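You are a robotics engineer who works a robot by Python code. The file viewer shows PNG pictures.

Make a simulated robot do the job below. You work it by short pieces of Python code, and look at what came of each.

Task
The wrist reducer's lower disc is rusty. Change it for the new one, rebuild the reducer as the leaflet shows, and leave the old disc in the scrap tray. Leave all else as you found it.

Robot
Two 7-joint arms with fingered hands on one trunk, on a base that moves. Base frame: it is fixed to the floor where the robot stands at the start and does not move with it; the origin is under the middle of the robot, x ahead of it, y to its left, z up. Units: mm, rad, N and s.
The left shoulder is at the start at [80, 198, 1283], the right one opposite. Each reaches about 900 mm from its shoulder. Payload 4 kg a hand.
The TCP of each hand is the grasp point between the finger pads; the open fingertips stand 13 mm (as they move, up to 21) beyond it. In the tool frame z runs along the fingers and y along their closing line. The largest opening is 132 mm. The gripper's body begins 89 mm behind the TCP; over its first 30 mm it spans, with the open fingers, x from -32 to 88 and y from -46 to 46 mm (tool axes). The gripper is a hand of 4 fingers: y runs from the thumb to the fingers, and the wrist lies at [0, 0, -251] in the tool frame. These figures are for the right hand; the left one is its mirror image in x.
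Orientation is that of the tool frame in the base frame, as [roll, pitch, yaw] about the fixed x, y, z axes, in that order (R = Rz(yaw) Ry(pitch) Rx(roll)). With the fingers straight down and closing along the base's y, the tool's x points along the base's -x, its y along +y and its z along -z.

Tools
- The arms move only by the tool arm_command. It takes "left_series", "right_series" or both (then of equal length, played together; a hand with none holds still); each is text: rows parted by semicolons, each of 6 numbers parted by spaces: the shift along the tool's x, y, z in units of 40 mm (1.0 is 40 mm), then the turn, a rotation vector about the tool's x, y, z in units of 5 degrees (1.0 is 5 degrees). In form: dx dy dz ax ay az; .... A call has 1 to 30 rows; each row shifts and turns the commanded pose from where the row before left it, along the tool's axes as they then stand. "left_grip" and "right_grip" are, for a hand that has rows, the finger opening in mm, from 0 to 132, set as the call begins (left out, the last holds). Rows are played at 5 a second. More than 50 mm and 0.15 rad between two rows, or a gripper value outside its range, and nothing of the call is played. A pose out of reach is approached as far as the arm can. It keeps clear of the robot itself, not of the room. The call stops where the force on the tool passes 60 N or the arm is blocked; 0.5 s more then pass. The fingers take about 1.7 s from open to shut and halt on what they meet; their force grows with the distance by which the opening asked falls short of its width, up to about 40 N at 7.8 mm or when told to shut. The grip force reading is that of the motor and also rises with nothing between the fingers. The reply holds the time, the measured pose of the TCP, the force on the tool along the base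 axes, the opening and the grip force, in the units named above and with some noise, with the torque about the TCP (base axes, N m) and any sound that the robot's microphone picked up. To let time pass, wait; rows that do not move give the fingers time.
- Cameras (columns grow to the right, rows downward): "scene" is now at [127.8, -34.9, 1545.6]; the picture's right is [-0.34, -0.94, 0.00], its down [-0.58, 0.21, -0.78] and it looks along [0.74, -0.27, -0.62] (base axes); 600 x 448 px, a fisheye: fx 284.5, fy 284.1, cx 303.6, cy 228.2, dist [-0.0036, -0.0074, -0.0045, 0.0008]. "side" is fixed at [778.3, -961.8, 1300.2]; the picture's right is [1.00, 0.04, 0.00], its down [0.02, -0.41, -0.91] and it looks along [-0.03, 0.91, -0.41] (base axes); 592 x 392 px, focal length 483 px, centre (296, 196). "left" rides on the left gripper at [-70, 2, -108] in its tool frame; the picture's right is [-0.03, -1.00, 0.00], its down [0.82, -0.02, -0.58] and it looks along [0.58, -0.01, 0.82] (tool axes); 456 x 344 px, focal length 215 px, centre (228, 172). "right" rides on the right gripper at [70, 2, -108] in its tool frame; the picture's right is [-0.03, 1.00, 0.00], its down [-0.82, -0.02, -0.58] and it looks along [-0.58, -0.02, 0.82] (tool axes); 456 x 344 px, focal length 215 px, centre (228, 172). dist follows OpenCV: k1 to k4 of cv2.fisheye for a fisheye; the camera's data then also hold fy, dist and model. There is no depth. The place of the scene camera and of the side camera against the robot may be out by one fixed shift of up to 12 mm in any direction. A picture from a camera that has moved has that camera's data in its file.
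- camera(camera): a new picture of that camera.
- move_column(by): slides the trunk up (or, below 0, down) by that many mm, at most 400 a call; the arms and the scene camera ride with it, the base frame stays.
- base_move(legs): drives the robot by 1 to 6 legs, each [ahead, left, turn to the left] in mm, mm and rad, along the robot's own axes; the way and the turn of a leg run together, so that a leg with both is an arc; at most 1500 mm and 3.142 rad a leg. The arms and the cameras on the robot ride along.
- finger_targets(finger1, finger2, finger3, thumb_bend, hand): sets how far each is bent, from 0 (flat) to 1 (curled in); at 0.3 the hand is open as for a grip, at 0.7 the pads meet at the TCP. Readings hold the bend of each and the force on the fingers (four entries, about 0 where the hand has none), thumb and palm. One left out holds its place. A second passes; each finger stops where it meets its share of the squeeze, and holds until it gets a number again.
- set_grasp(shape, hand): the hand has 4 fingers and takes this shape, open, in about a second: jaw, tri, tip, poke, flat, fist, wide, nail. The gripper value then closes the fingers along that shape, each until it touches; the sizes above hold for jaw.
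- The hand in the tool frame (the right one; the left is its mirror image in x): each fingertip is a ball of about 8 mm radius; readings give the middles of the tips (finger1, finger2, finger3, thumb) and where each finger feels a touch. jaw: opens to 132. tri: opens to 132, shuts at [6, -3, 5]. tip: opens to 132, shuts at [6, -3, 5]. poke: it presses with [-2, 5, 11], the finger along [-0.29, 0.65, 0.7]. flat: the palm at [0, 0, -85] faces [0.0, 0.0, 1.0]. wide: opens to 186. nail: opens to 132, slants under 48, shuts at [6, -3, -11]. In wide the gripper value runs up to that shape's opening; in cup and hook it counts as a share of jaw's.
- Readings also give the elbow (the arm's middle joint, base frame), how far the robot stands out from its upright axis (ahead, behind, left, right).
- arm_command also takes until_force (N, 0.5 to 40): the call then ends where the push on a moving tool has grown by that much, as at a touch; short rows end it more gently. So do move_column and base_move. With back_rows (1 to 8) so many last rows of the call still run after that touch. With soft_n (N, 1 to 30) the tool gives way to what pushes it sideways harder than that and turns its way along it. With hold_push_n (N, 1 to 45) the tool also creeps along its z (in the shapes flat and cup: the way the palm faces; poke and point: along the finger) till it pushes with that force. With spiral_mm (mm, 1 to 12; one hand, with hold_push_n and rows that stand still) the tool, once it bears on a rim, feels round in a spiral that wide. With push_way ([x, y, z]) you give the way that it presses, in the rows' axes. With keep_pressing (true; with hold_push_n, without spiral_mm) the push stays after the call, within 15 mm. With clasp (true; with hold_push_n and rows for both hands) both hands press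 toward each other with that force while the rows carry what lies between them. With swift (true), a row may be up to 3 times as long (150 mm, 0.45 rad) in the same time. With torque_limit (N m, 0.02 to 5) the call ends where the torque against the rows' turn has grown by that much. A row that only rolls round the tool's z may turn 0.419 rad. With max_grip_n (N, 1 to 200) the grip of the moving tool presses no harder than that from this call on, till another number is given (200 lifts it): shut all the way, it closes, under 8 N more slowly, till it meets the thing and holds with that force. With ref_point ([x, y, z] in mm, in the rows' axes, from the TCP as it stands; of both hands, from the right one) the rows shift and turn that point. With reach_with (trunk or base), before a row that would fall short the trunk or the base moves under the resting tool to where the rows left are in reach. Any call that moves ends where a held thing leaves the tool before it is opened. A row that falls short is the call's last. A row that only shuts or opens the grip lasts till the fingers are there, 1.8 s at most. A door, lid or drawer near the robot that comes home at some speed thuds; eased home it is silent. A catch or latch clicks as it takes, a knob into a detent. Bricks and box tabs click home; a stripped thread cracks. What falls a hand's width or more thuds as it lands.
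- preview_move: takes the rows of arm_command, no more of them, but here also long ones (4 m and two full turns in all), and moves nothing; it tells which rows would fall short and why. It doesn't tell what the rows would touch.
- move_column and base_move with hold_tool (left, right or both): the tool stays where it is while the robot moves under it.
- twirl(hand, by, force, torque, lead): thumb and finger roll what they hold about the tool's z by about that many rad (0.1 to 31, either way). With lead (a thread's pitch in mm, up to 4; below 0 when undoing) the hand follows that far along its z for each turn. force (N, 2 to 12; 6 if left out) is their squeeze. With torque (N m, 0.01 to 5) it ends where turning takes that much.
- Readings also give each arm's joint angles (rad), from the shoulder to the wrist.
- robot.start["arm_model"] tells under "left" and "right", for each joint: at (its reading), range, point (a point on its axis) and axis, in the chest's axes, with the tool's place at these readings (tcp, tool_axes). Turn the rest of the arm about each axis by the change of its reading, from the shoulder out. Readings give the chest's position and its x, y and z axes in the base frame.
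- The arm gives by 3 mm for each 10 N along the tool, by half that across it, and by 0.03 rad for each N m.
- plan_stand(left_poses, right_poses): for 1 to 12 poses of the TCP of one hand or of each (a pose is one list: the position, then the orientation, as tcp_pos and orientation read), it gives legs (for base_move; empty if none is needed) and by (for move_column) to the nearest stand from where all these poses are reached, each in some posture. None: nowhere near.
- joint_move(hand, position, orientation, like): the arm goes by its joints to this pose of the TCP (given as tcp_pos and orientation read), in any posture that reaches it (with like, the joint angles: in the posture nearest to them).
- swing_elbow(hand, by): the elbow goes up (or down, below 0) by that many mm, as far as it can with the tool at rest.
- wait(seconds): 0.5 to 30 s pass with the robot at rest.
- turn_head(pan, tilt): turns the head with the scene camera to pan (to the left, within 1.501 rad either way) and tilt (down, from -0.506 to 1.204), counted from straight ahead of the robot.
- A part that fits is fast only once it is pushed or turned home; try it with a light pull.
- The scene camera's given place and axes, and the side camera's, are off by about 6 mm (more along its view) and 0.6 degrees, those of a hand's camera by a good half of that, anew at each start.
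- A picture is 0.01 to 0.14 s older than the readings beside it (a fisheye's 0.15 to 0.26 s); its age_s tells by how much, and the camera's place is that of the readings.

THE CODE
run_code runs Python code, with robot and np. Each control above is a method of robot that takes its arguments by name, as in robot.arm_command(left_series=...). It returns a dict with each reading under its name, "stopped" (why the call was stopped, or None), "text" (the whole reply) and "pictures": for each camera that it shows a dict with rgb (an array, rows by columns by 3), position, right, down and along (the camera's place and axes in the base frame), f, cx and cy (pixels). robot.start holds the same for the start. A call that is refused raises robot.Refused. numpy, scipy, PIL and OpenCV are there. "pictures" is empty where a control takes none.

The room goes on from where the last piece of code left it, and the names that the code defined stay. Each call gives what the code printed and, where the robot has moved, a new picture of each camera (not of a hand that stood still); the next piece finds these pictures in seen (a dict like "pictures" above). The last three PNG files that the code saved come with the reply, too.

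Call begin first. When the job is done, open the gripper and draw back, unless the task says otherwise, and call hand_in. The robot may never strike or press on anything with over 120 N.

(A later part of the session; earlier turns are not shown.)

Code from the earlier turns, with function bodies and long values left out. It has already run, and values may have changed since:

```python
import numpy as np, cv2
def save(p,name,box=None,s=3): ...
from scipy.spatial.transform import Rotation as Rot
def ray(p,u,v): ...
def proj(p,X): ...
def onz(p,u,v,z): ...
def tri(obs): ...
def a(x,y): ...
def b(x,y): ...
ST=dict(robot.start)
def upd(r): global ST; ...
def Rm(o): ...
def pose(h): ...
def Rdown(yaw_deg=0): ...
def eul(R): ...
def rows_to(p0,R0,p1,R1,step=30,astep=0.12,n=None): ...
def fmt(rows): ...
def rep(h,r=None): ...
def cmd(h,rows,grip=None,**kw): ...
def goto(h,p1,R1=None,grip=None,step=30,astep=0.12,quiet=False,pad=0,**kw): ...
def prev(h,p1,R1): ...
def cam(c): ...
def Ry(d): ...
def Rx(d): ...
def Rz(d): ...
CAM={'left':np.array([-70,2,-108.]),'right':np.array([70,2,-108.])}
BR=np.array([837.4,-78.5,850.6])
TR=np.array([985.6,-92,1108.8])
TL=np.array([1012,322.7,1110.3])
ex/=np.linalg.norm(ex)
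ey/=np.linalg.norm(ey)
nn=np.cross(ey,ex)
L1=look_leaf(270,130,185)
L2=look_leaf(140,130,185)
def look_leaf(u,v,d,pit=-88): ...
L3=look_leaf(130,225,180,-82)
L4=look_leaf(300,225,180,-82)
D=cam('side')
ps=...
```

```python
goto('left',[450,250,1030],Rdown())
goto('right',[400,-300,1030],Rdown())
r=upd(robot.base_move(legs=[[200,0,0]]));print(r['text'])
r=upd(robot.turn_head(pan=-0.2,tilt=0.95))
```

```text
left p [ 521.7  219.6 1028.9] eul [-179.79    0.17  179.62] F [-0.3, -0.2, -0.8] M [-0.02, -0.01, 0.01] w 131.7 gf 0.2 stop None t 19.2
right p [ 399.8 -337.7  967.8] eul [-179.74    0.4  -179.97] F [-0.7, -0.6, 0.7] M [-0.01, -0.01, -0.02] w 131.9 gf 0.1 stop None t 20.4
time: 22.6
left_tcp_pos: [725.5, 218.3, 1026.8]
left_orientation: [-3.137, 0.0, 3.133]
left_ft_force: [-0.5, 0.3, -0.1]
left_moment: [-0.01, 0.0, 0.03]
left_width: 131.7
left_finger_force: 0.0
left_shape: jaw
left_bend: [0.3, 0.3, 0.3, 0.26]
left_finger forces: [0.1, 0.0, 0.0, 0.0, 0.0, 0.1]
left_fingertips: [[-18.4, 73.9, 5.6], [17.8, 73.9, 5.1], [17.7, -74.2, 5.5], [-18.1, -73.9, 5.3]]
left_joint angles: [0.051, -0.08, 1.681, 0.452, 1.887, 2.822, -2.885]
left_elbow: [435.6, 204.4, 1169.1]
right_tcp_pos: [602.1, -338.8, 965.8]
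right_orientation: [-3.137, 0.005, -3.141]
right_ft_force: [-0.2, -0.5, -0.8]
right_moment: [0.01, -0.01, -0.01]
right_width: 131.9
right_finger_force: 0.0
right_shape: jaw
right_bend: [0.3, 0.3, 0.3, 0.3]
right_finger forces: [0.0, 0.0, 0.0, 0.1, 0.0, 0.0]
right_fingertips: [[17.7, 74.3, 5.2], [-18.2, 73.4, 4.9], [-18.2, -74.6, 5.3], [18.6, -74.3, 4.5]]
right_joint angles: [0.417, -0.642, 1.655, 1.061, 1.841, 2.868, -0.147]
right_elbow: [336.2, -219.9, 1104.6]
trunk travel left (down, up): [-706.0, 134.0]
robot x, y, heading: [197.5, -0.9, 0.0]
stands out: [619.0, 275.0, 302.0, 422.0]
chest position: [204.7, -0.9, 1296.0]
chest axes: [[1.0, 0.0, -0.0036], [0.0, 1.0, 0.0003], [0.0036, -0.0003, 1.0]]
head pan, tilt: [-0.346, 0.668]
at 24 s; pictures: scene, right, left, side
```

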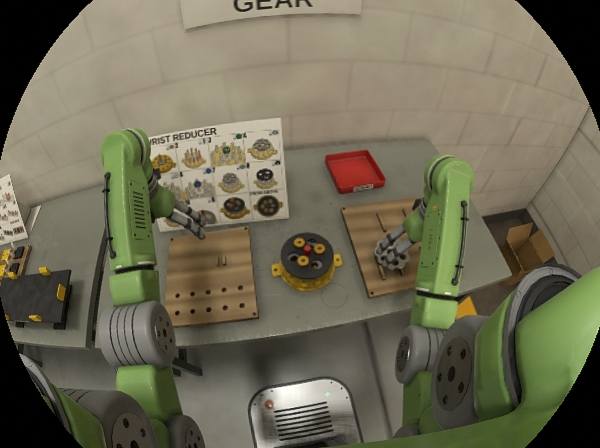

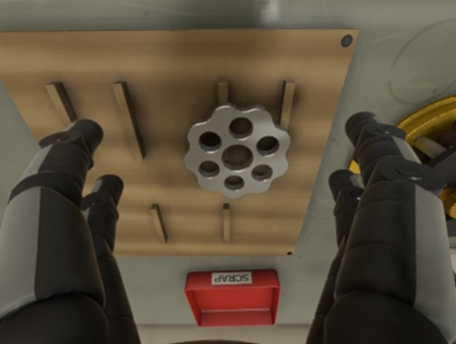

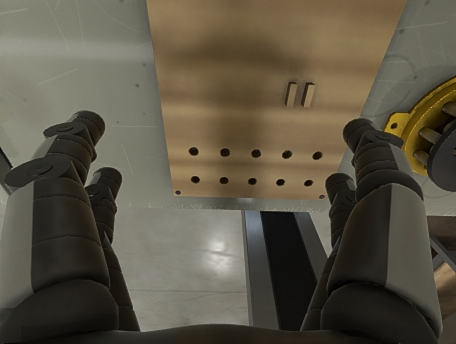

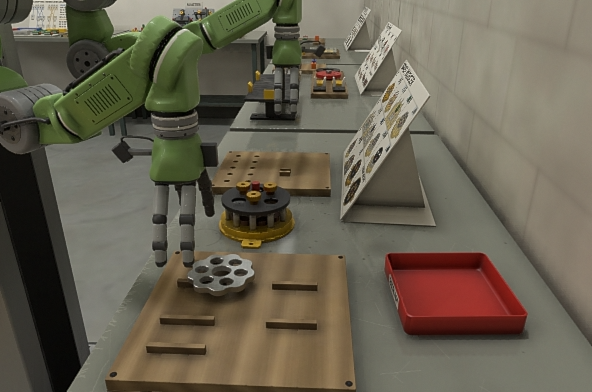

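```python
r=upd(robot.move_column(by=80));print(r['stopped'],ST['chest position'])
def goto(h,p1,R1=None,grip=None,step=30,astep=0.12,quiet=False,pad=0,**kw):
    p0,R0=pose(h)
    if R1 is None: R1=R0
    p1=np.array(p1,float)
    rows=rows_to(p0,R0,p1,R1,step,astep)+[np.zeros(6)]*pad
    while rows:
        r=cmd(h,rows[:30],grip,**kw); rows=rows[30:]
        if r['stopped']: break
    p,R=pose(h)
    ea=np.degrees(np.linalg.norm(Rot.from_matrix(R.T@R1).as_rotvec()))
    if not quiet or r['stopped']: rep(h,r)
    if (np.linalg.norm(p-p1)>6 or ea>3) and not r['stopped']: print('!! SHORT',p-p1,ea, r['text'].split('time:')[0])
    return r
for q,y in [([668,-100,1000],0),([668,-100,870],0),([668,-100,880],90),([668,-100,880],-90),([760,-440,880],0),([720,130,870],0),([620,-440,880],0)]:
    print(q,y);prev('right',q,Rdown(y))
```

```text
None [203.1, -0.5, 1375.2]
[668, -100, 1000] 0
every row is in reach
right fingertips at the last pose, as now bent (base frame): [[650.0, -25.0, 996.0], [686.0, -25.0, 996.0], [686.0, -173.0, 996.0], [650.0, -173.0, 995.0]]
[668, -100, 870] 0
every row is in reach
right fingertips at the last pose, as now bent (base frame): [[650.0, -25.0, 866.0], [686.0, -25.0, 866.0], [686.0, -173.0, 866.0], [650.0, -173.0, 866.0]]
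[668, -100, 880] 90
every row is in reach
right fingertips at the last pose, as now bent (base frame): [[594.0, -117.0, 876.0], [594.0, -81.0, 876.0], [742.0, -81.0, 876.0], [742.0, -117.0, 876.0]]
[668, -100, 880] -90
every row is in reach
right fingertips at the last pose, as now bent (base frame): [[742.0, -81.0, 876.0], [742.0, -117.0, 876.0], [594.0, -117.0, 876.0], [594.0, -81.0, 876.0]]
[760, -440, 880] 0
every row is in reach
right fingertips at the last pose, as now bent (base frame): [[742.0, -365.0, 876.0], [778.0, -365.0, 876.0], [778.0, -513.0, 876.0], [742.0, -513.0, 876.0]]
[720, 130, 870] 0
right hand would fall short: row 8 (row 8: the arm would meet the other arm; short by 36.0 mm and 0.0 rad; the last pose is in reach with the trunk moved by -150.0 mm; with reach_with the robot looks for a place from which the rows are in reach)
right fingertips at the last pose, as now bent (base frame): [[703.0, 205.0, 866.0], [739.0, 205.0, 866.0], [739.0, 57.0, 866.0], [703.0, 57.0, 866.0]]
[620, -440, 880] 0
every row is in reach
right fingertips at the last pose, as now bent (base frame): [[602.0, -365.0, 875.0], [638.0, -365.0, 875.0], [638.0, -513.0, 875.0], [602.0, -513.0, 875.0]]
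at 25 s; pictures: scene, right, left, side
```

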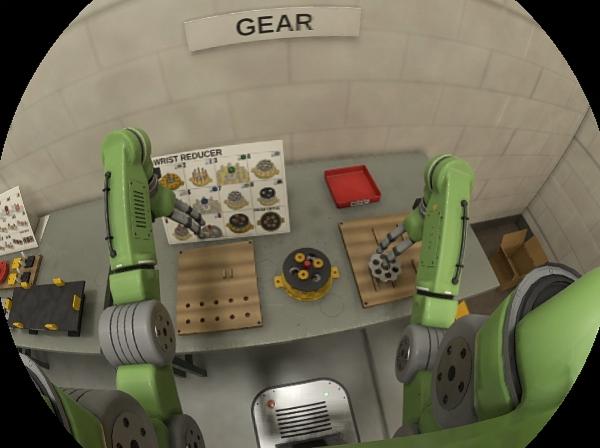

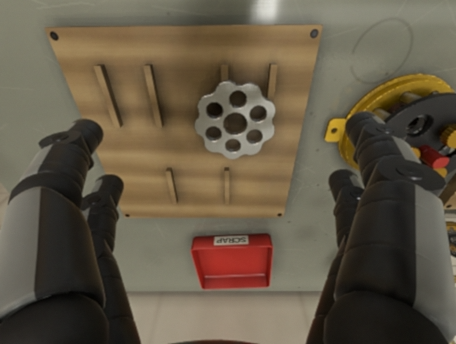

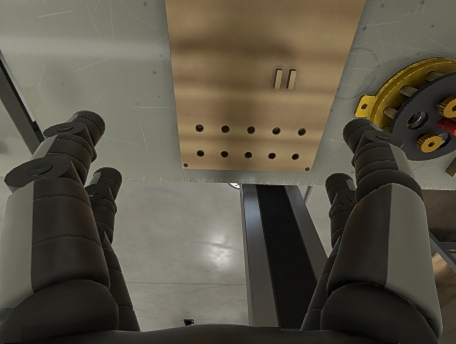

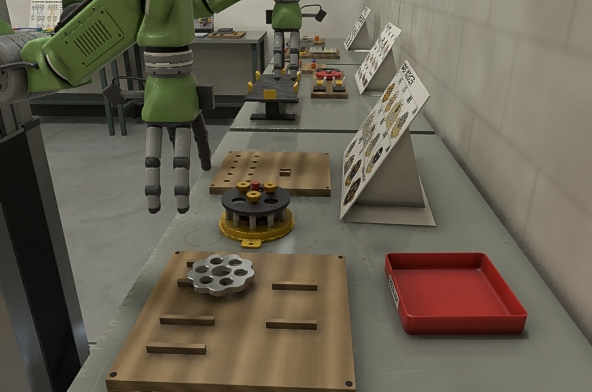

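```python
AL={'left':np.array([.58,-.01,.82]),'right':np.array([-.58,-.02,.82])}
SH=[]
def shot(h,tag=''):
    p=cam(h); p=dict(p); p['h']=h; p['tcp'],p['R']=pose(h); p['tag']=tag; SH.append(p); return p
def look(h,X,R,d,**kw):
    t=np.array(X,float)-R@AL[h]*d-R@CAM[h]
    goto(h,t,R,pad=1,**kw); return shot(h)
goto('right',[602,-400,1040],Rdown())
goto('left',[680,100,1050],Rz(-30)@Ry(-35)@Rdown())
p=look('left',[668,-100,915],Rz(-30)@Ry(-35)@Rdown(),180); save(p,'a.png',(108,52,348,292),5)
print(robot.camera(camera='left').keys())
```

```text
right p [ 602.6 -400.1 1040.8] eul [179.85   0.29 179.97] F [-0.3, -0.1, -0.4] M [-0.01, -0.01, 0.01] w 131.9 gf 0.0 stop None t 26.5
left p [ 681.2   98.  1050.9] eul [179.79  35.07 149.71] F [-0.5, -1.0, 0.7] M [-0.03, 0.03, -0.03] w 131.7 gf 0.0 stop None t 28.4
left p [ 672.2 -102.9  964.7] eul [-179.79   34.84  150.11] F [-0.1, -0.4, 0.0] M [0.03, 0.0, 0.0] w 131.7 gf 0.0 stop None t 30.6
dict_keys(['stopped', 'text', 'taken', 'pictures'])
at 31 s; pictures: scene, right, left, side, a.png
```

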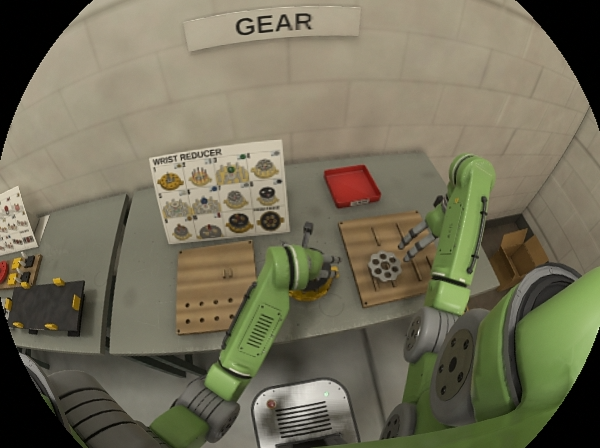

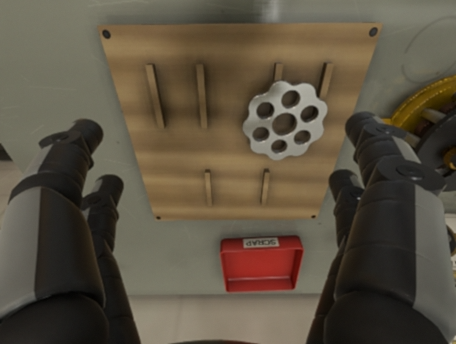

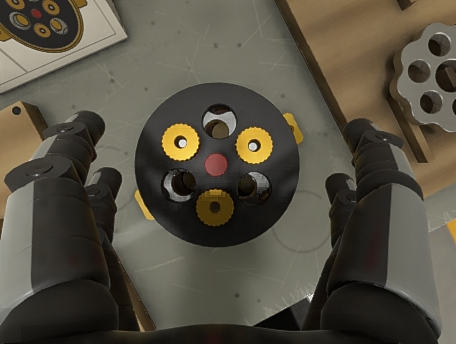

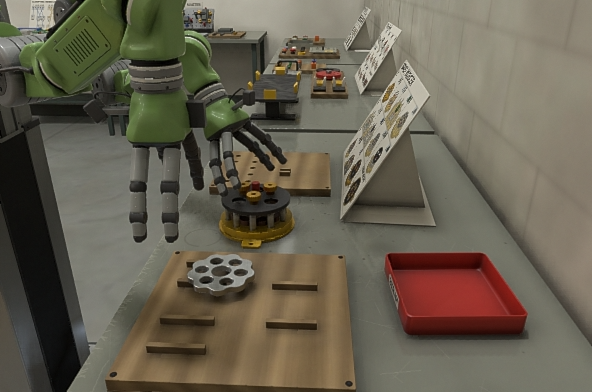

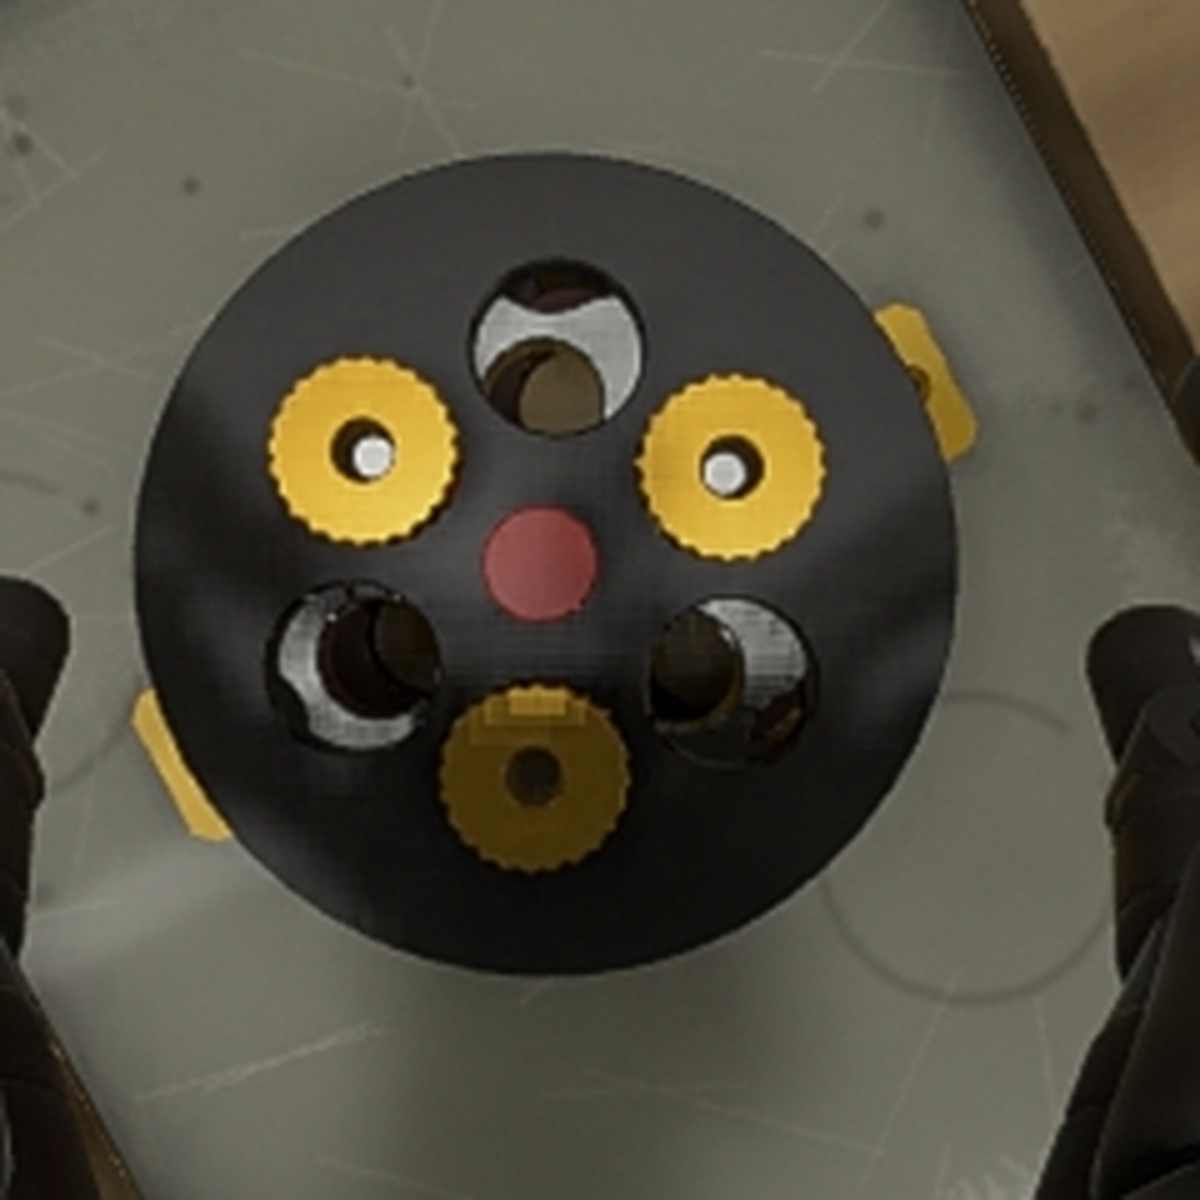

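```python
C0=np.array([668,-100,915.])
views=[(-30,-10,190),(-70,-10,190),(-100,-20,190),(-70,-55,190),(-30,-70,190),(10,-55,200),(20,-20,190)]
ims=[]
for y,t,d in views:
    R=Rz(y)@Ry(t)@Rdown()
    tt=C0-R@AL['left']*d-R@CAM['left']
    print(y,t,tt)
    p=look('left',C0,R,d); ims.append(p['rgb'])
ims.append(np.zeros_like(ims[0]))
save(np.vstack([np.hstack(ims[i:i+2]) for i in (0,2)]),'a.png',None,1.6)
save(np.vstack([np.hstack(ims[i:i+2]) for i in (4,6)]),'b.png',None,1.6)
```

```text
-30 -10 [ 695.05 -115.73  969.05]
left p [ 696.2 -115.2  970.3] eul [179.91  10.03 150.06] F [0.5, -0.2, -0.5] M [0.04, 0.01, -0.06] w 131.7 gf 0.0 stop None t 32.5
-70 -10 [ 678.61 -129.44  969.05]
left p [ 677.8 -128.3  968.3] eul [179.97   9.91 110.07] F [0.5, -0.1, -0.3] M [0.01, 0.01, 0.03] w 131.7 gf 0.0 stop None t 34.1
-100 -20 [ 664.18 -121.08  973.67]
left p [ 670.8 -125.7  972.3] eul [-179.45   15.36   95.34] F [-0.2, -0.2, 0.4] M [-0.03, 0.01, 0.0] w 131.7 gf 0.1 stop None t 35.5
!! SHORT [ 6.62 -4.62 -1.37] 15.872741335058446 
-70 -55 [662.4  -84.91 975.35]
left p [ 668.7 -118.2  974. ] eul [179.34  23.32  98.66] F [-0.6, 0.5, 0.6] M [0.0, -0.03, -0.02] w 131.7 gf 0.1 stop None t 36.4
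!! SHORT [  6.3  -33.29  -1.35] 33.461699638381425 
-30 -70 [640.96 -84.5  969.12]
left p [ 659.  -108.1  972.9] eul [173.89  36.21 109.89] F [-0.6, -0.3, -0.8] M [-0.02, -0.01, 0.0] w 131.7 gf 0.0 stop None t 37.6
!! SHORT [ 18.04 -23.6    3.78] 48.38779797997322 
10 -55 [ 648.81 -103.38  984.8 ]
left p [ 648.9 -104.4  983.7] eul [-179.34   55.06 -169.42] F [-0.7, 0.7, 0.0] M [0.0, -0.02, -0.05] w 131.7 gf 0.0 stop None t 40.6
20 -20 [688.17 -92.77 973.67]
left p [687.8 -92.1 973. ] eul [ 179.74   20.05 -160.08] F [-0.2, 0.1, -0.5] M [0.02, -0.03, 0.02] w 131.7 gf 0.0 stop None t 42.4
at 42 s; pictures: scene, left, side, a.png, b.png
```

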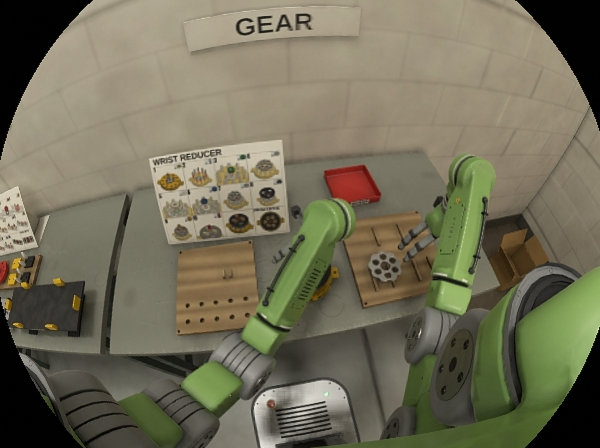

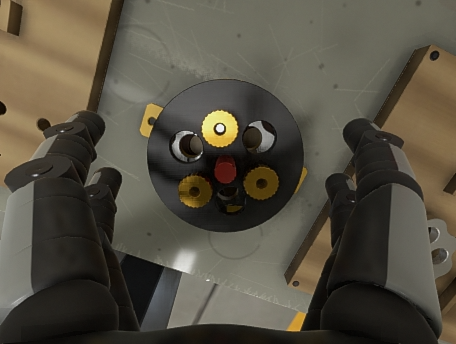

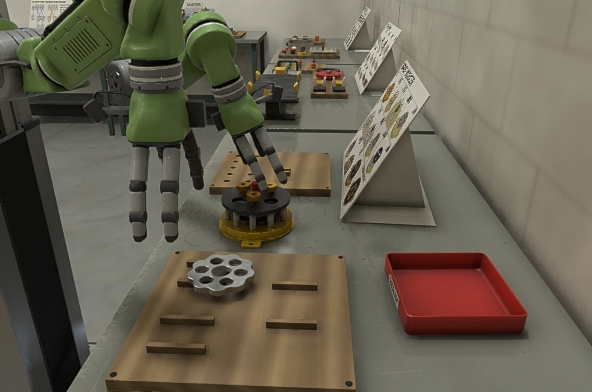

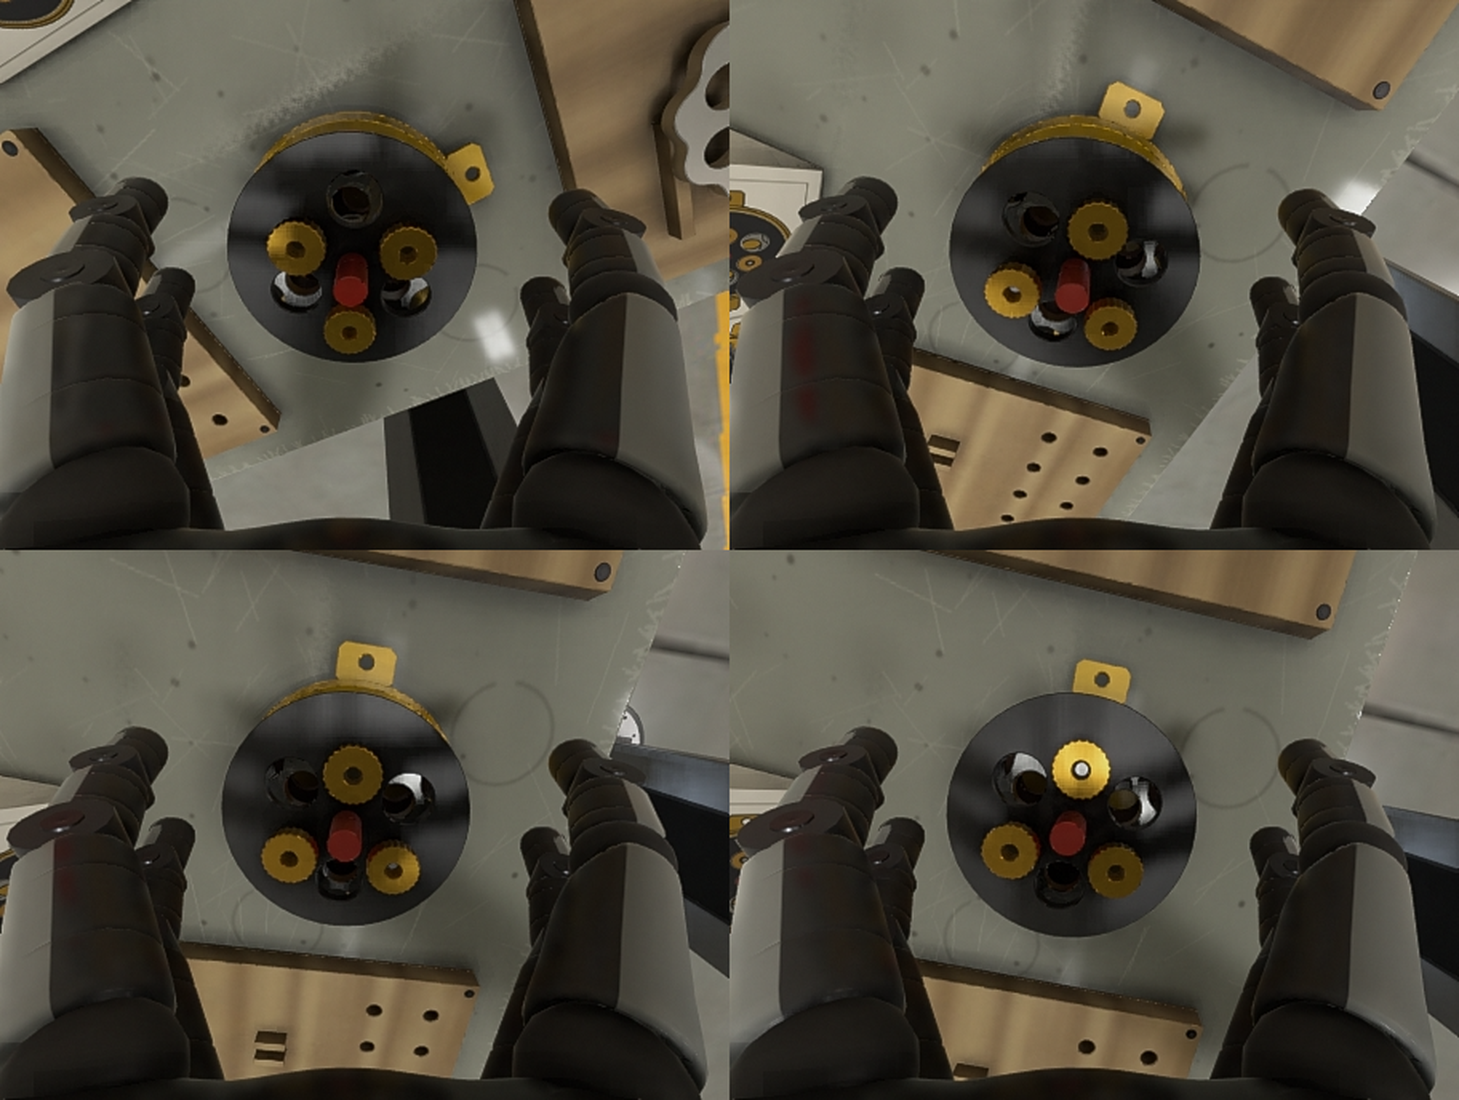

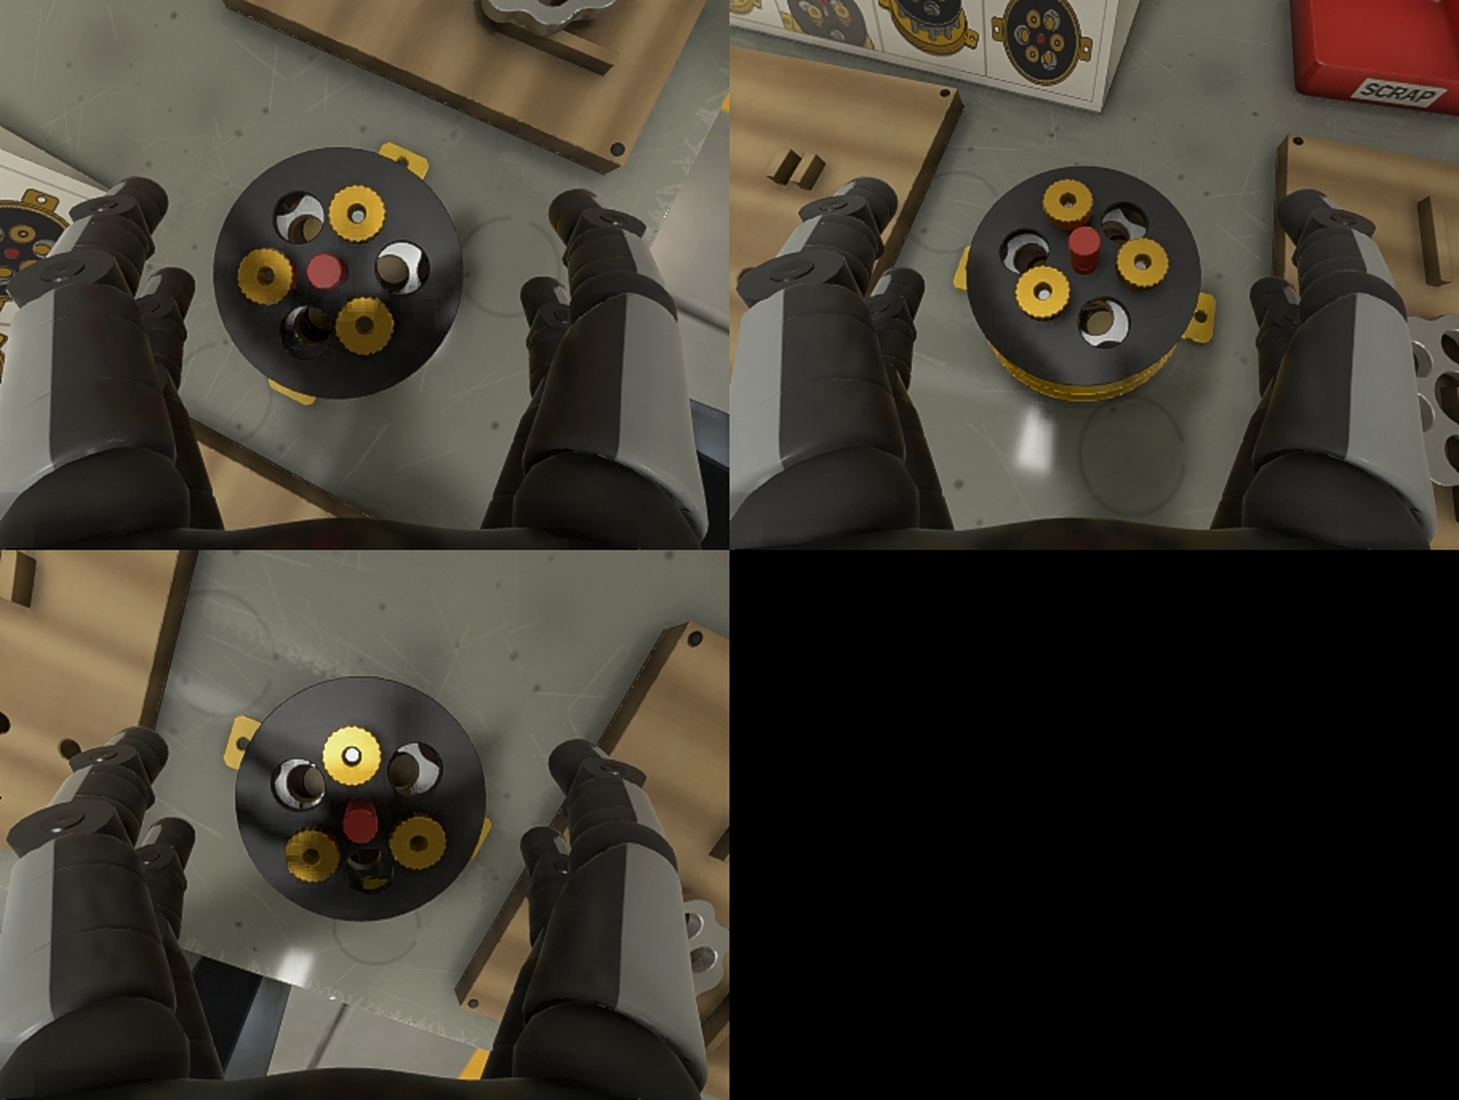

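```python
goto('left',[660,150,1020],Rz(20)@Ry(-10)@Rdown())
goto('left',[660,280,1020],Rz(20)@Rdown())
print(ST['left_joint angles'])
ims=[]
goto('right',[620,-130,1010],Rdown(0))
for y,t,d in [(0,0,190),(-50,0,190),(-100,0,190),(-100,25,190),(-30,30,190),(50,10,190),(100,0,190),(130,30,190)]:
    R=Rz(y)@Ry(t)@Rdown()
    p=look('right',C0,R,d); ims.append(p['rgb']); print(ST['right_joint angles'])
save(np.vstack([np.hstack(ims[i:i+2]) for i in (0,2)]),'a.png',None,1.6)
save(np.vstack([np.hstack(ims[i:i+2]) for i in (4,6)]),'b.png',None,1.6)
```

```text
left p [ 660.8  150.3 1021.3] eul [-179.85   10.08 -160.26] F [-0.2, 0.3, -0.1] M [-0.02, -0.01, 0.0] w 131.7 gf 0.1 stop None t 44.7
left p [ 660.5  279.2 1020.1] eul [-179.97   -0.34 -159.97] F [-0.5, -0.2, 0.3] M [0.03, 0.0, 0.02] w 131.7 gf 0.0 stop None t 46.3
[0.215, -0.344, 1.272, 1.101, 1.943, 2.758, -2.637]
right p [ 620.5 -128.5 1007.1] eul [-179.85   -0.17  179.91] F [0.2, -0.1, 0.2] M [0.0, 0.02, 0.01] w 131.9 gf 0.0 stop None t 49.0
right p [627.  -99.7 964.1] eul [179.79  -0.06 179.91] F [-0.6, -0.1, -0.1] M [0.01, 0.02, -0.01] w 131.9 gf 0.1 stop None t 50.1
[-0.274, -0.375, 0.986, 1.381, 2.051, 2.637, 0.752]
right p [642.8 -67.5 962.4] eul [-179.91    0.    130.23] F [0.1, -0.2, -0.2] M [-0.02, 0.05, -0.03] w 131.9 gf 0.1 stop None t 52.2
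[-0.344, -0.162, 0.733, 1.466, 1.932, 2.768, 1.574]
right p [677.9 -62.3 964. ] eul [179.79   0.    79.81] F [-0.3, -0.2, -0.1] M [0.0, 0.02, 0.02] w 131.9 gf 0.1 stop None t 54.3
[-0.332, 0.094, 0.433, 1.538, 1.843, 2.864, 2.351]
right p [672.9 -83.9 974.2] eul [-179.91  -25.5    79.93] F [-0.4, 0.4, -0.2] M [-0.01, -0.02, 0.02] w 131.9 gf 0.0 stop None t 55.5
[-0.021, 0.084, 0.168, 1.859, 2.557, 2.594, 2.498]
right p [658.  -91.9 976.8] eul [-179.22  -29.97  149.66] F [0.3, -1.2, 0.1] M [0.0, -0.02, -0.02] w 131.9 gf 0.0 stop None t 58.4
[-0.091, 0.056, 1.194, 0.391, 2.169, 2.861, 0.984]
right p [ 646.9 -122.8  968.2] eul [ 179.85   -9.85 -129.77] F [0.0, 0.3, 0.1] M [-0.01, 0.02, 0.02] w 131.9 gf 0.0 stop None t 61.3
[-0.265, -0.417, 1.571, 0.578, 2.143, 2.382, 0.042]
right p [ 674.9 -140.2  963.4] eul [-179.91    0.34  -79.87] F [-0.4, 0.2, 0.2] M [0.0, -0.01, -0.05] w 131.9 gf 0.0 stop None t 63.3
[-0.141, -0.473, 1.564, 0.686, 2.358, 2.218, -0.822]
right p [ 671.7 -108.9  975.9] eul [179.97 -30.14 -49.9 ] F [0.2, 0.2, 0.7] M [0.0, -0.03, -0.04] w 131.9 gf 0.0 stop None t 65.1
[-0.541, -0.646, 1.56, 0.876, 1.918, 2.072, -0.946]
at 65 s; pictures: scene, right, left, side, a.png, b.png
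```

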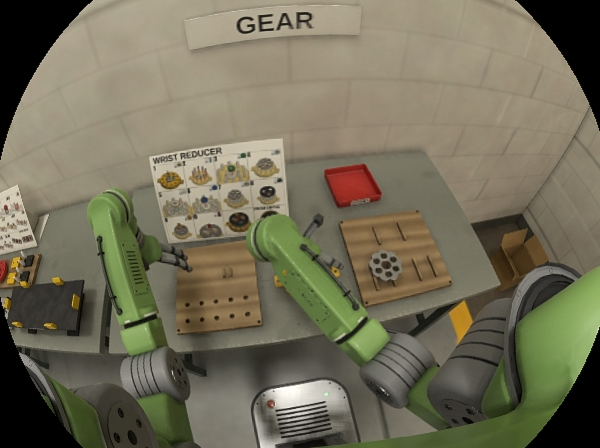

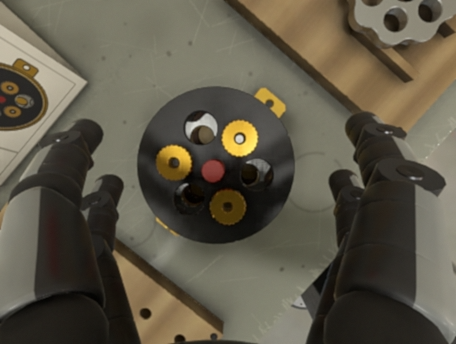

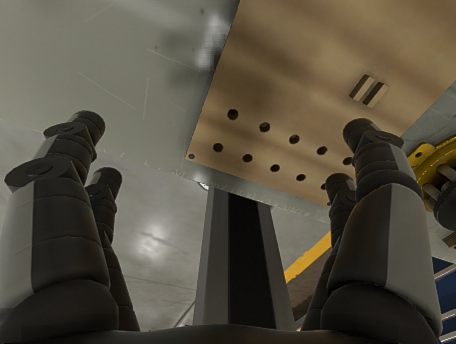

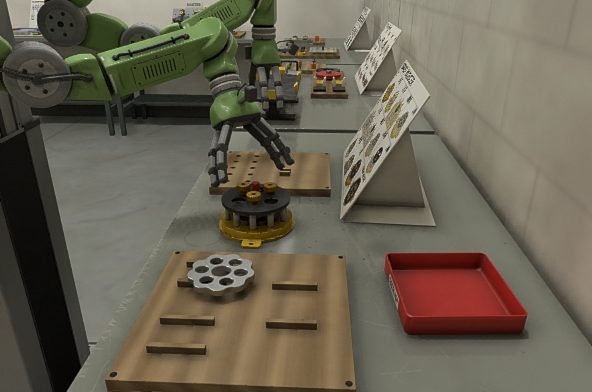

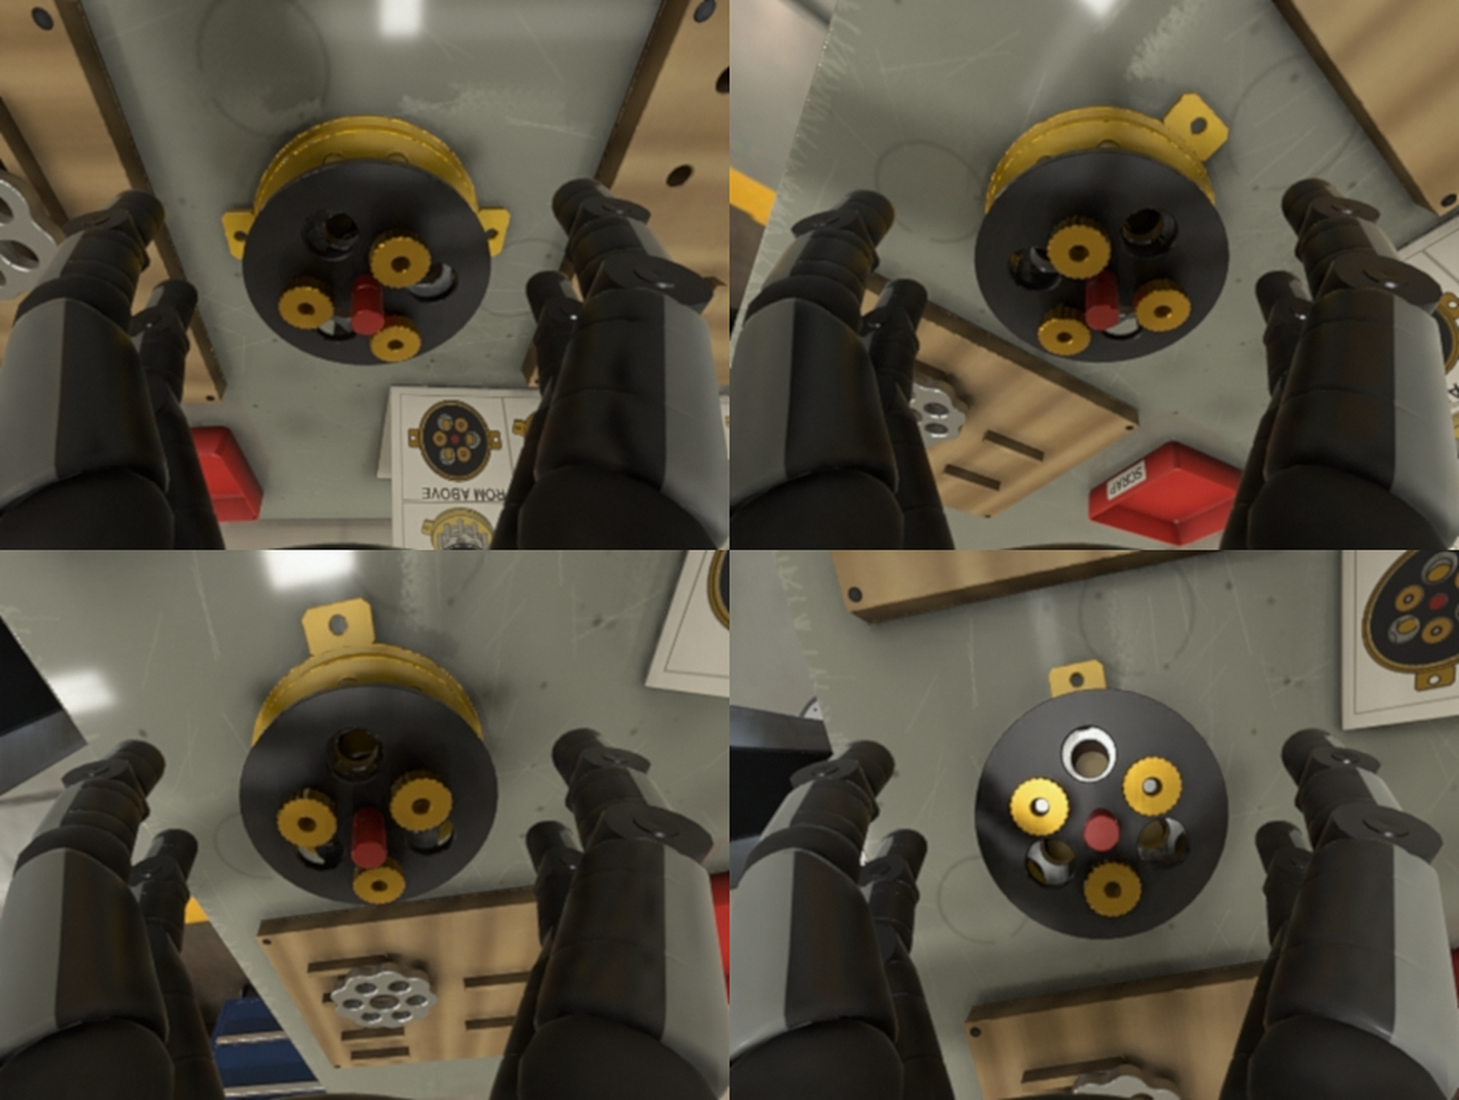

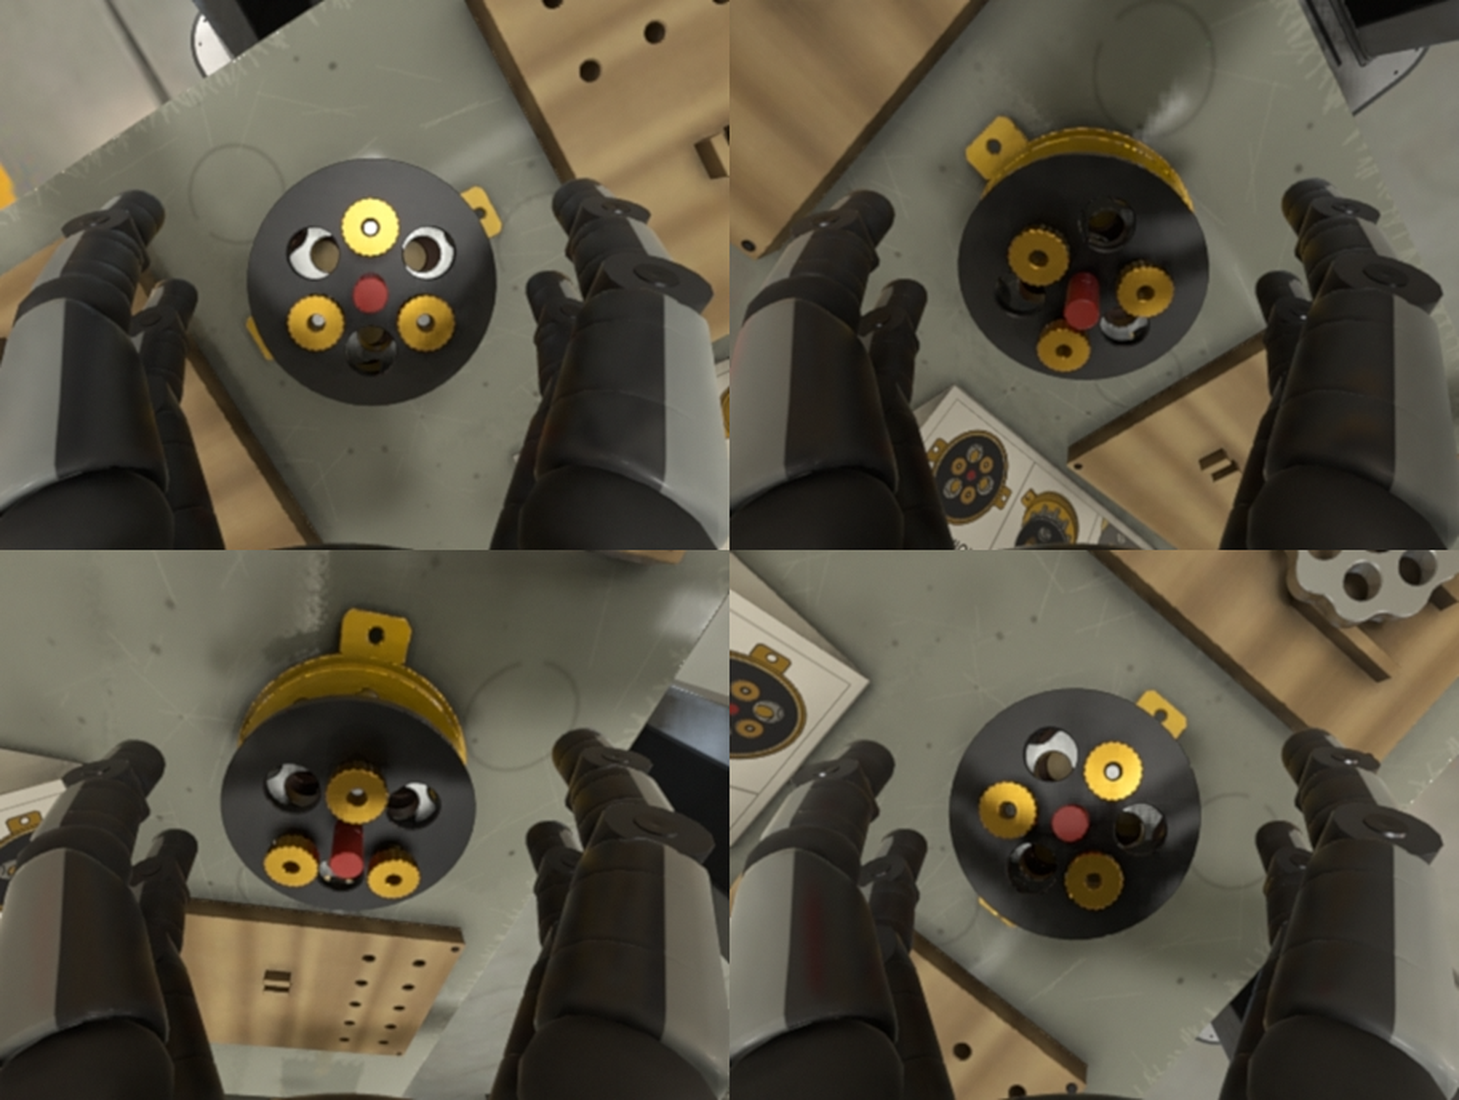

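```python
from scipy.optimize import least_squares, minimize
from scipy.ndimage import map_coordinates, gaussian_filter
CORR={'left':np.zeros(6),'right':np.zeros(6)}
def cc(p,c=None):
    if 'h' not in p: return p
    if c is None: c=CORR[p['h']]
    A=np.stack([p['right'],p['down'],p['along']],1)
    U,_,Vt=np.linalg.svd(A);A=U@Vt
    B=A@Rot.from_rotvec(c[3:6]/1000).as_matrix()
    q=dict(p);q.pop('h');q['position']=p['position']+A@c[:3];q['right'],q['down'],q['along']=B.T
    return q
PO=0.5  # pixel centre convention: continuous coords, pixel i has centre i+0.5
def samp(p,X,img=None):
    uv=proj(p,X)-PO
    img=p['rgb'].astype(float) if img is None else img
    return np.stack([map_coordinates(img[...,k],[uv[:,1],uv[:,0]],order=1,mode='nearest') for k in range(3)],1)
def ortho(p,c,z,half=60,s=8,gain=1.0,gamma=1.0):
    # top view: up=+x, left=+y
    p=cc(p);n=int(2*half*s);g=(np.arange(n)+.5)/s-half
    X=np.stack([c[0]-np.repeat(g,n),c[1]-np.tile(g,n),np.full(n*n,float(z))],1)
    uv=(proj(p,X)-PO).astype(np.float32).reshape(n,n,2)
    im=cv2.remap(p['rgb'],uv[...,0],uv[...,1],cv2.INTER_CUBIC)
    return (np.clip((im/255.*gain),0,1)**gamma*255).astype(np.uint8)
def fitcirc(p,c,r,sr=4,fitr=False,dr=0.7,angs=None):
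    p=cc(p);img=gaussian_filter(np.sqrt(p['rgb'].astype(float)),(0.5,0.5,0))
    th=np.linspace(0,2*np.pi,72,endpoint=False) if angs is None else np.radians(angs)
    U=np.stack([np.cos(th),np.sin(th),0*th],1)
    def sc(x):
        rr=x[2] if len(x)>2 else r
        q=np.array([x[0],x[1],c[2]])
        d=samp(p,q+U*(rr+dr),img)-samp(p,q+U*(rr-dr),img)
        return -np.mean(np.sqrt(np.linalg.norm(d,axis=1)+.05))
    g=np.arange(-sr,sr+.01,0.75)
    best=min(((sc([c[0]+i,c[1]+j]),c[0]+i,c[1]+j) for i in g for j in g))
    x0=np.array(list(best[1:])+([r] if fitr else []))
    res=minimize(sc,x0,method='Nelder-Mead',options=dict(initial_simplex=np.vstack([x0,x0+0.5*np.eye(len(x0))]),xatol=0.02,fatol=1e-4))
    return np.array([res.x[0],res.x[1],c[2]]),(res.x[2] if fitr else r),-res.fun
def m(i,x,y): return (SH[i],(x%729.6)/1.6,(y%550.4)/1.6)
init={}
init['nA']=tri([m(8,305,308),m(10,379,885),m(12,315,321),m(14,356,796)])
init['nB']=tri([m(8,401,263),m(10,306,823),m(12,370,228),m(14,394,880)])
init['nC']=tri([m(8,396,344),m(10,421,805),m(12,426,322),m(14,291,866)])
init['red']=tri([m(8,368,321),m(10,369,853),m(12,370,294),m(14,347,865)])
init['tabL']=tri([m(8,494,234),m(10,337,624),m(9,1198,125)])
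init['tabR']=tri([m(8,242,235),m(14,376,635),m(13,993,146)])
init['sR1']=tri([m(8,42,18),m(10,266,941),m(13,749,245)])
init['sL1']=tri([m(8,704,10),m(11,854,594),m(14,454,949)])
init['sL2']=tri([m(9,1448,199),m(13,1078,466)])
init['sR2']=tri([m(8,210,398),m(9,1128,427)])
for k,v in init.items():print(k,v)
```

```text
nA (array([ 673.23, -131.03,  933.57]), [1.1, 2.6, 2.1, 3.9])
nB (array([646.48, -81.97, 934.08]), [0.8, 2.9, 2.2, 3.2])
nC (array([702.1 , -83.16, 933.31]), [0.5, 2.5, 1.5, 3.3])
red (array([673.79, -98.46, 944.3 ]), [0.7, 2.5, 2.0, 3.2])
tabL (array([673.36,  -9.38, 857.49]), [0.7, 1.9, 1.4])
tabR (array([ 674.63, -187.46,  852.72]), [2.6, 1.6, 1.6])
sR1 (array([ 603.48, -138.62, 1021.1 ]), [50.2, 56.2, 63.3])
sL1 (array([552.22,  63.9 , 868.54]), [1.8, 3.8, 4.2])
sL2 (array([825.  ,  57.84, 869.06]), [1.5, 1.5])
sR2 (array([ 833.08, -250.77,  872.62]), [0.1, 0.1])
at 65 s; pictures: none, as the robot has not moved
```

```python
PT={k:v[0].copy() for k,v in init.items()}
PT['sR1']=np.array([551,-243,868.5])
PT['cov']=np.array([673.8,-98.5,914.])
RAD=dict(nA=4.5,nB=4.5,nC=4.5,red=8.3,tabL=4.5,tabR=4.5,sR1=4.5,sR2=4.5,sL1=4.5,sL2=4.5,cov=70)
# finger mask per hand
def fmask(h):
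    M=np.zeros((344,456),np.uint8)
    dy=0 if h=='left' else 4
    cv2.fillPoly(M,[np.array([[0,165],[40,120],[85,103],[112,120],[110,160],[130,175],[125,240],[150,320],[300,320],[322,240],[320,175],[338,160],[335,120],[360,105],[410,125],[456,170],[456,344],[0,344]],np.int32)+[0,dy]],1)
    return M
FM={h:fmask(h) for h in('left','right')}
def vis(p,X,mar=6):
    q=cc(p);uv=proj(q,X)[0]
    if (X-q['position'])@q['along']<30: return False
    if not(mar<uv[0]<456-mar and mar<uv[1]<344-mar): return False
    return FM[p['h']][int(uv[1]),int(uv[0])]==0
def collect(sr):
    obs=[]
    for i,p in enumerate(SH[:16]):
        for k,X in PT.items():
            if not vis(p,X): continue
            if k.startswith('tab'):
                o=cc(p)['position'];t=(914-o[2])/(X[2]-o[2]);q=o+(X-o)*t
                if np.linalg.norm(q[:2]-PT['cov'][:2])<75: continue
            c,r,s=fitcirc(p,X,RAD[k],sr=sr,fitr=True)
            obs.append((i,k,proj(cc(p),c)[0],r,s))
    return obs
def ba(obs):
    ks=list(PT)
    def f(x):
        cs={'left':x[:6],'right':x[6:12]};Q={}
        out=[]
        for i,k,uv,r,s in obs:
            if i not in Q: Q[i]=cc(SH[i],cs[SH[i]['h']])
            j=ks.index(k);out.append(proj(Q[i],x[12+3*j:15+3*j])[0]-uv)
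        return np.r_[np.concatenate(out),x[:12]*np.array([.1,.1,.1,.05,.05,.05]*2)]
    x0=np.r_[CORR['left'],CORR['right'],np.concatenate([PT[k] for k in ks])]
    res=least_squares(f,x0,loss='soft_l1',f_scale=0.5)
    x=res.x;CORR['left']=x[:6];CORR['right']=x[6:12]
    for j,k in enumerate(ks):PT[k]=x[12+3*j:15+3*j]
    e=res.fun[:-12].reshape(-1,2);print('median err',np.median(np.linalg.norm(e,axis=1)),len(e));print(CORR)
    return e
for sr in (4.5,2,1):
    obs=collect(sr);e=ba(obs)
    for k in PT: RAD[k]=float(np.median([o[3] for o in obs if o[1]==k]))
for k in PT:print(k,PT[k],round(RAD[k],2))
for i in range(16):
    ee=np.array([e[j] for j,o in enumerate(obs) if o[0]==i]);print(i,len(ee),np.median(ee,0),np.median(np.linalg.norm(ee-np.median(ee,0),axis=1)).round(2))
```

```text
median err 0.826807872256699 113
{'left': array([  3.73,  -0.25, -21.01,  -4.31,  -3.05,  -5.01]), 'right': array([  2.25,  -1.3 , -18.91,  -2.41,   1.54,   2.79])}
median err 1.0256264396263521 119
{'left': array([  3.69,  -0.13, -23.93,  -4.36,  -2.11,  -2.29]), 'right': array([  2.66,  -0.88, -21.68,  -0.06,  -0.31,   3.49])}
median err 0.9633032781234809 120
{'left': array([  3.67,  -0.37, -25.36,  -5.2 ,  -1.92,  -1.36]), 'right': array([  2.82,  -0.87, -23.03,  -0.47,  -0.91,   4.45])}
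nA [ 674.63 -133.46  937.06] 4.85
nB [644.52 -78.66 937.26] 4.81
nC [706.68 -80.21 937.62] 4.95
red [675.3  -97.27 949.64] 9.28
tabL [677.     2.57 848.38] 4.89
tabR [ 673.25 -197.1   849.09] 5.05
sR1 [ 531.05 -263.87  862.51] 4.95
sL1 [538.67  85.17 863.06] 4.59
sL2 [846.24  79.31 863.18] 4.58
sR2 [ 859.04 -269.12  865.32] 4.41
cov [674.96 -97.41 911.89] 69.61
0 7 [0.19 0.07] 0.38
1 7 [-0.81  1.86] 0.41
2 8 [-0.24 -0.31] 0.34
3 8 [ 0.62 -0.99] 0.24
4 8 [ 0.7  -0.49] 0.22
5 7 [ 0.14 -0.13] 0.59
6 8 [-0.34  0.74] 0.87
7 8 [-0.18  0.41] 0.32
8 10 [-0.29  1.26] 0.59
9 7 [ 0.46 -0.52] 0.37
10 7 [0.22 0.47] 0.6
11 8 [ 0.04 -0.93] 0.64
12 6 [0.43 0.23] 0.62
13 8 [-0.83 -0.96] 0.39
14 7 [-0.01  0.33] 0.35
15 6 [-0.71  0.07] 0.36
at 65 s; pictures: none, as the robot has not moved
```

```python
ps=[cam('right') for i in range(6)]
for p in ps: print(p['position'],np.array(p['along'])*1000,np.array(p['right'])*1000,p['age_s'])
for i in range(4):
    r=upd(robot.wait(seconds=0.5)); print(r['right_tcp_pos'],r['right_orientation'],r['right_joint angles'])
```

```text
[ 673.3 -115.  1105.6] [ -46.8   78.4 -995.8] [-779.9 -625.7  -12.6] 0.045
[ 673.3 -115.  1105.6] [ -46.8   78.4 -995.8] [-779.9 -625.7  -12.6] 0.045
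[ 673.3 -115.  1105.6] [ -46.8   78.4 -995.8] [-779.9 -625.7  -12.6] 0.045
[ 673.3 -115.  1105.6] [ -46.8   78.4 -995.8] [-779.9 -625.7  -12.6] 0.045
[ 673.3 -115.  1105.6] [ -46.8   78.4 -995.8] [-779.9 -625.7  -12.6] 0.045
[ 673.3 -115.  1105.6] [ -46.8   78.4 -995.8] [-779.9 -625.7  -12.6] 0.045
[671.9, -109.3, 976.3] [3.14, -0.525, -0.875] [-0.539, -0.648, 1.562, 0.876, 1.92, 2.072, -0.946]
[671.9, -109.3, 976.2] [3.14, -0.525, -0.875] [-0.539, -0.648, 1.562, 0.876, 1.92, 2.072, -0.946]
[671.8, -109.3, 976.2] [3.14, -0.525, -0.875] [-0.539, -0.648, 1.562, 0.876, 1.92, 2.072, -0.946]
[671.8, -109.3, 976.2] [3.14, -0.525, -0.875] [-0.539, -0.648, 1.562, 0.876, 1.92, 2.072, -0.946]
at 67 s; pictures: scene, side
```

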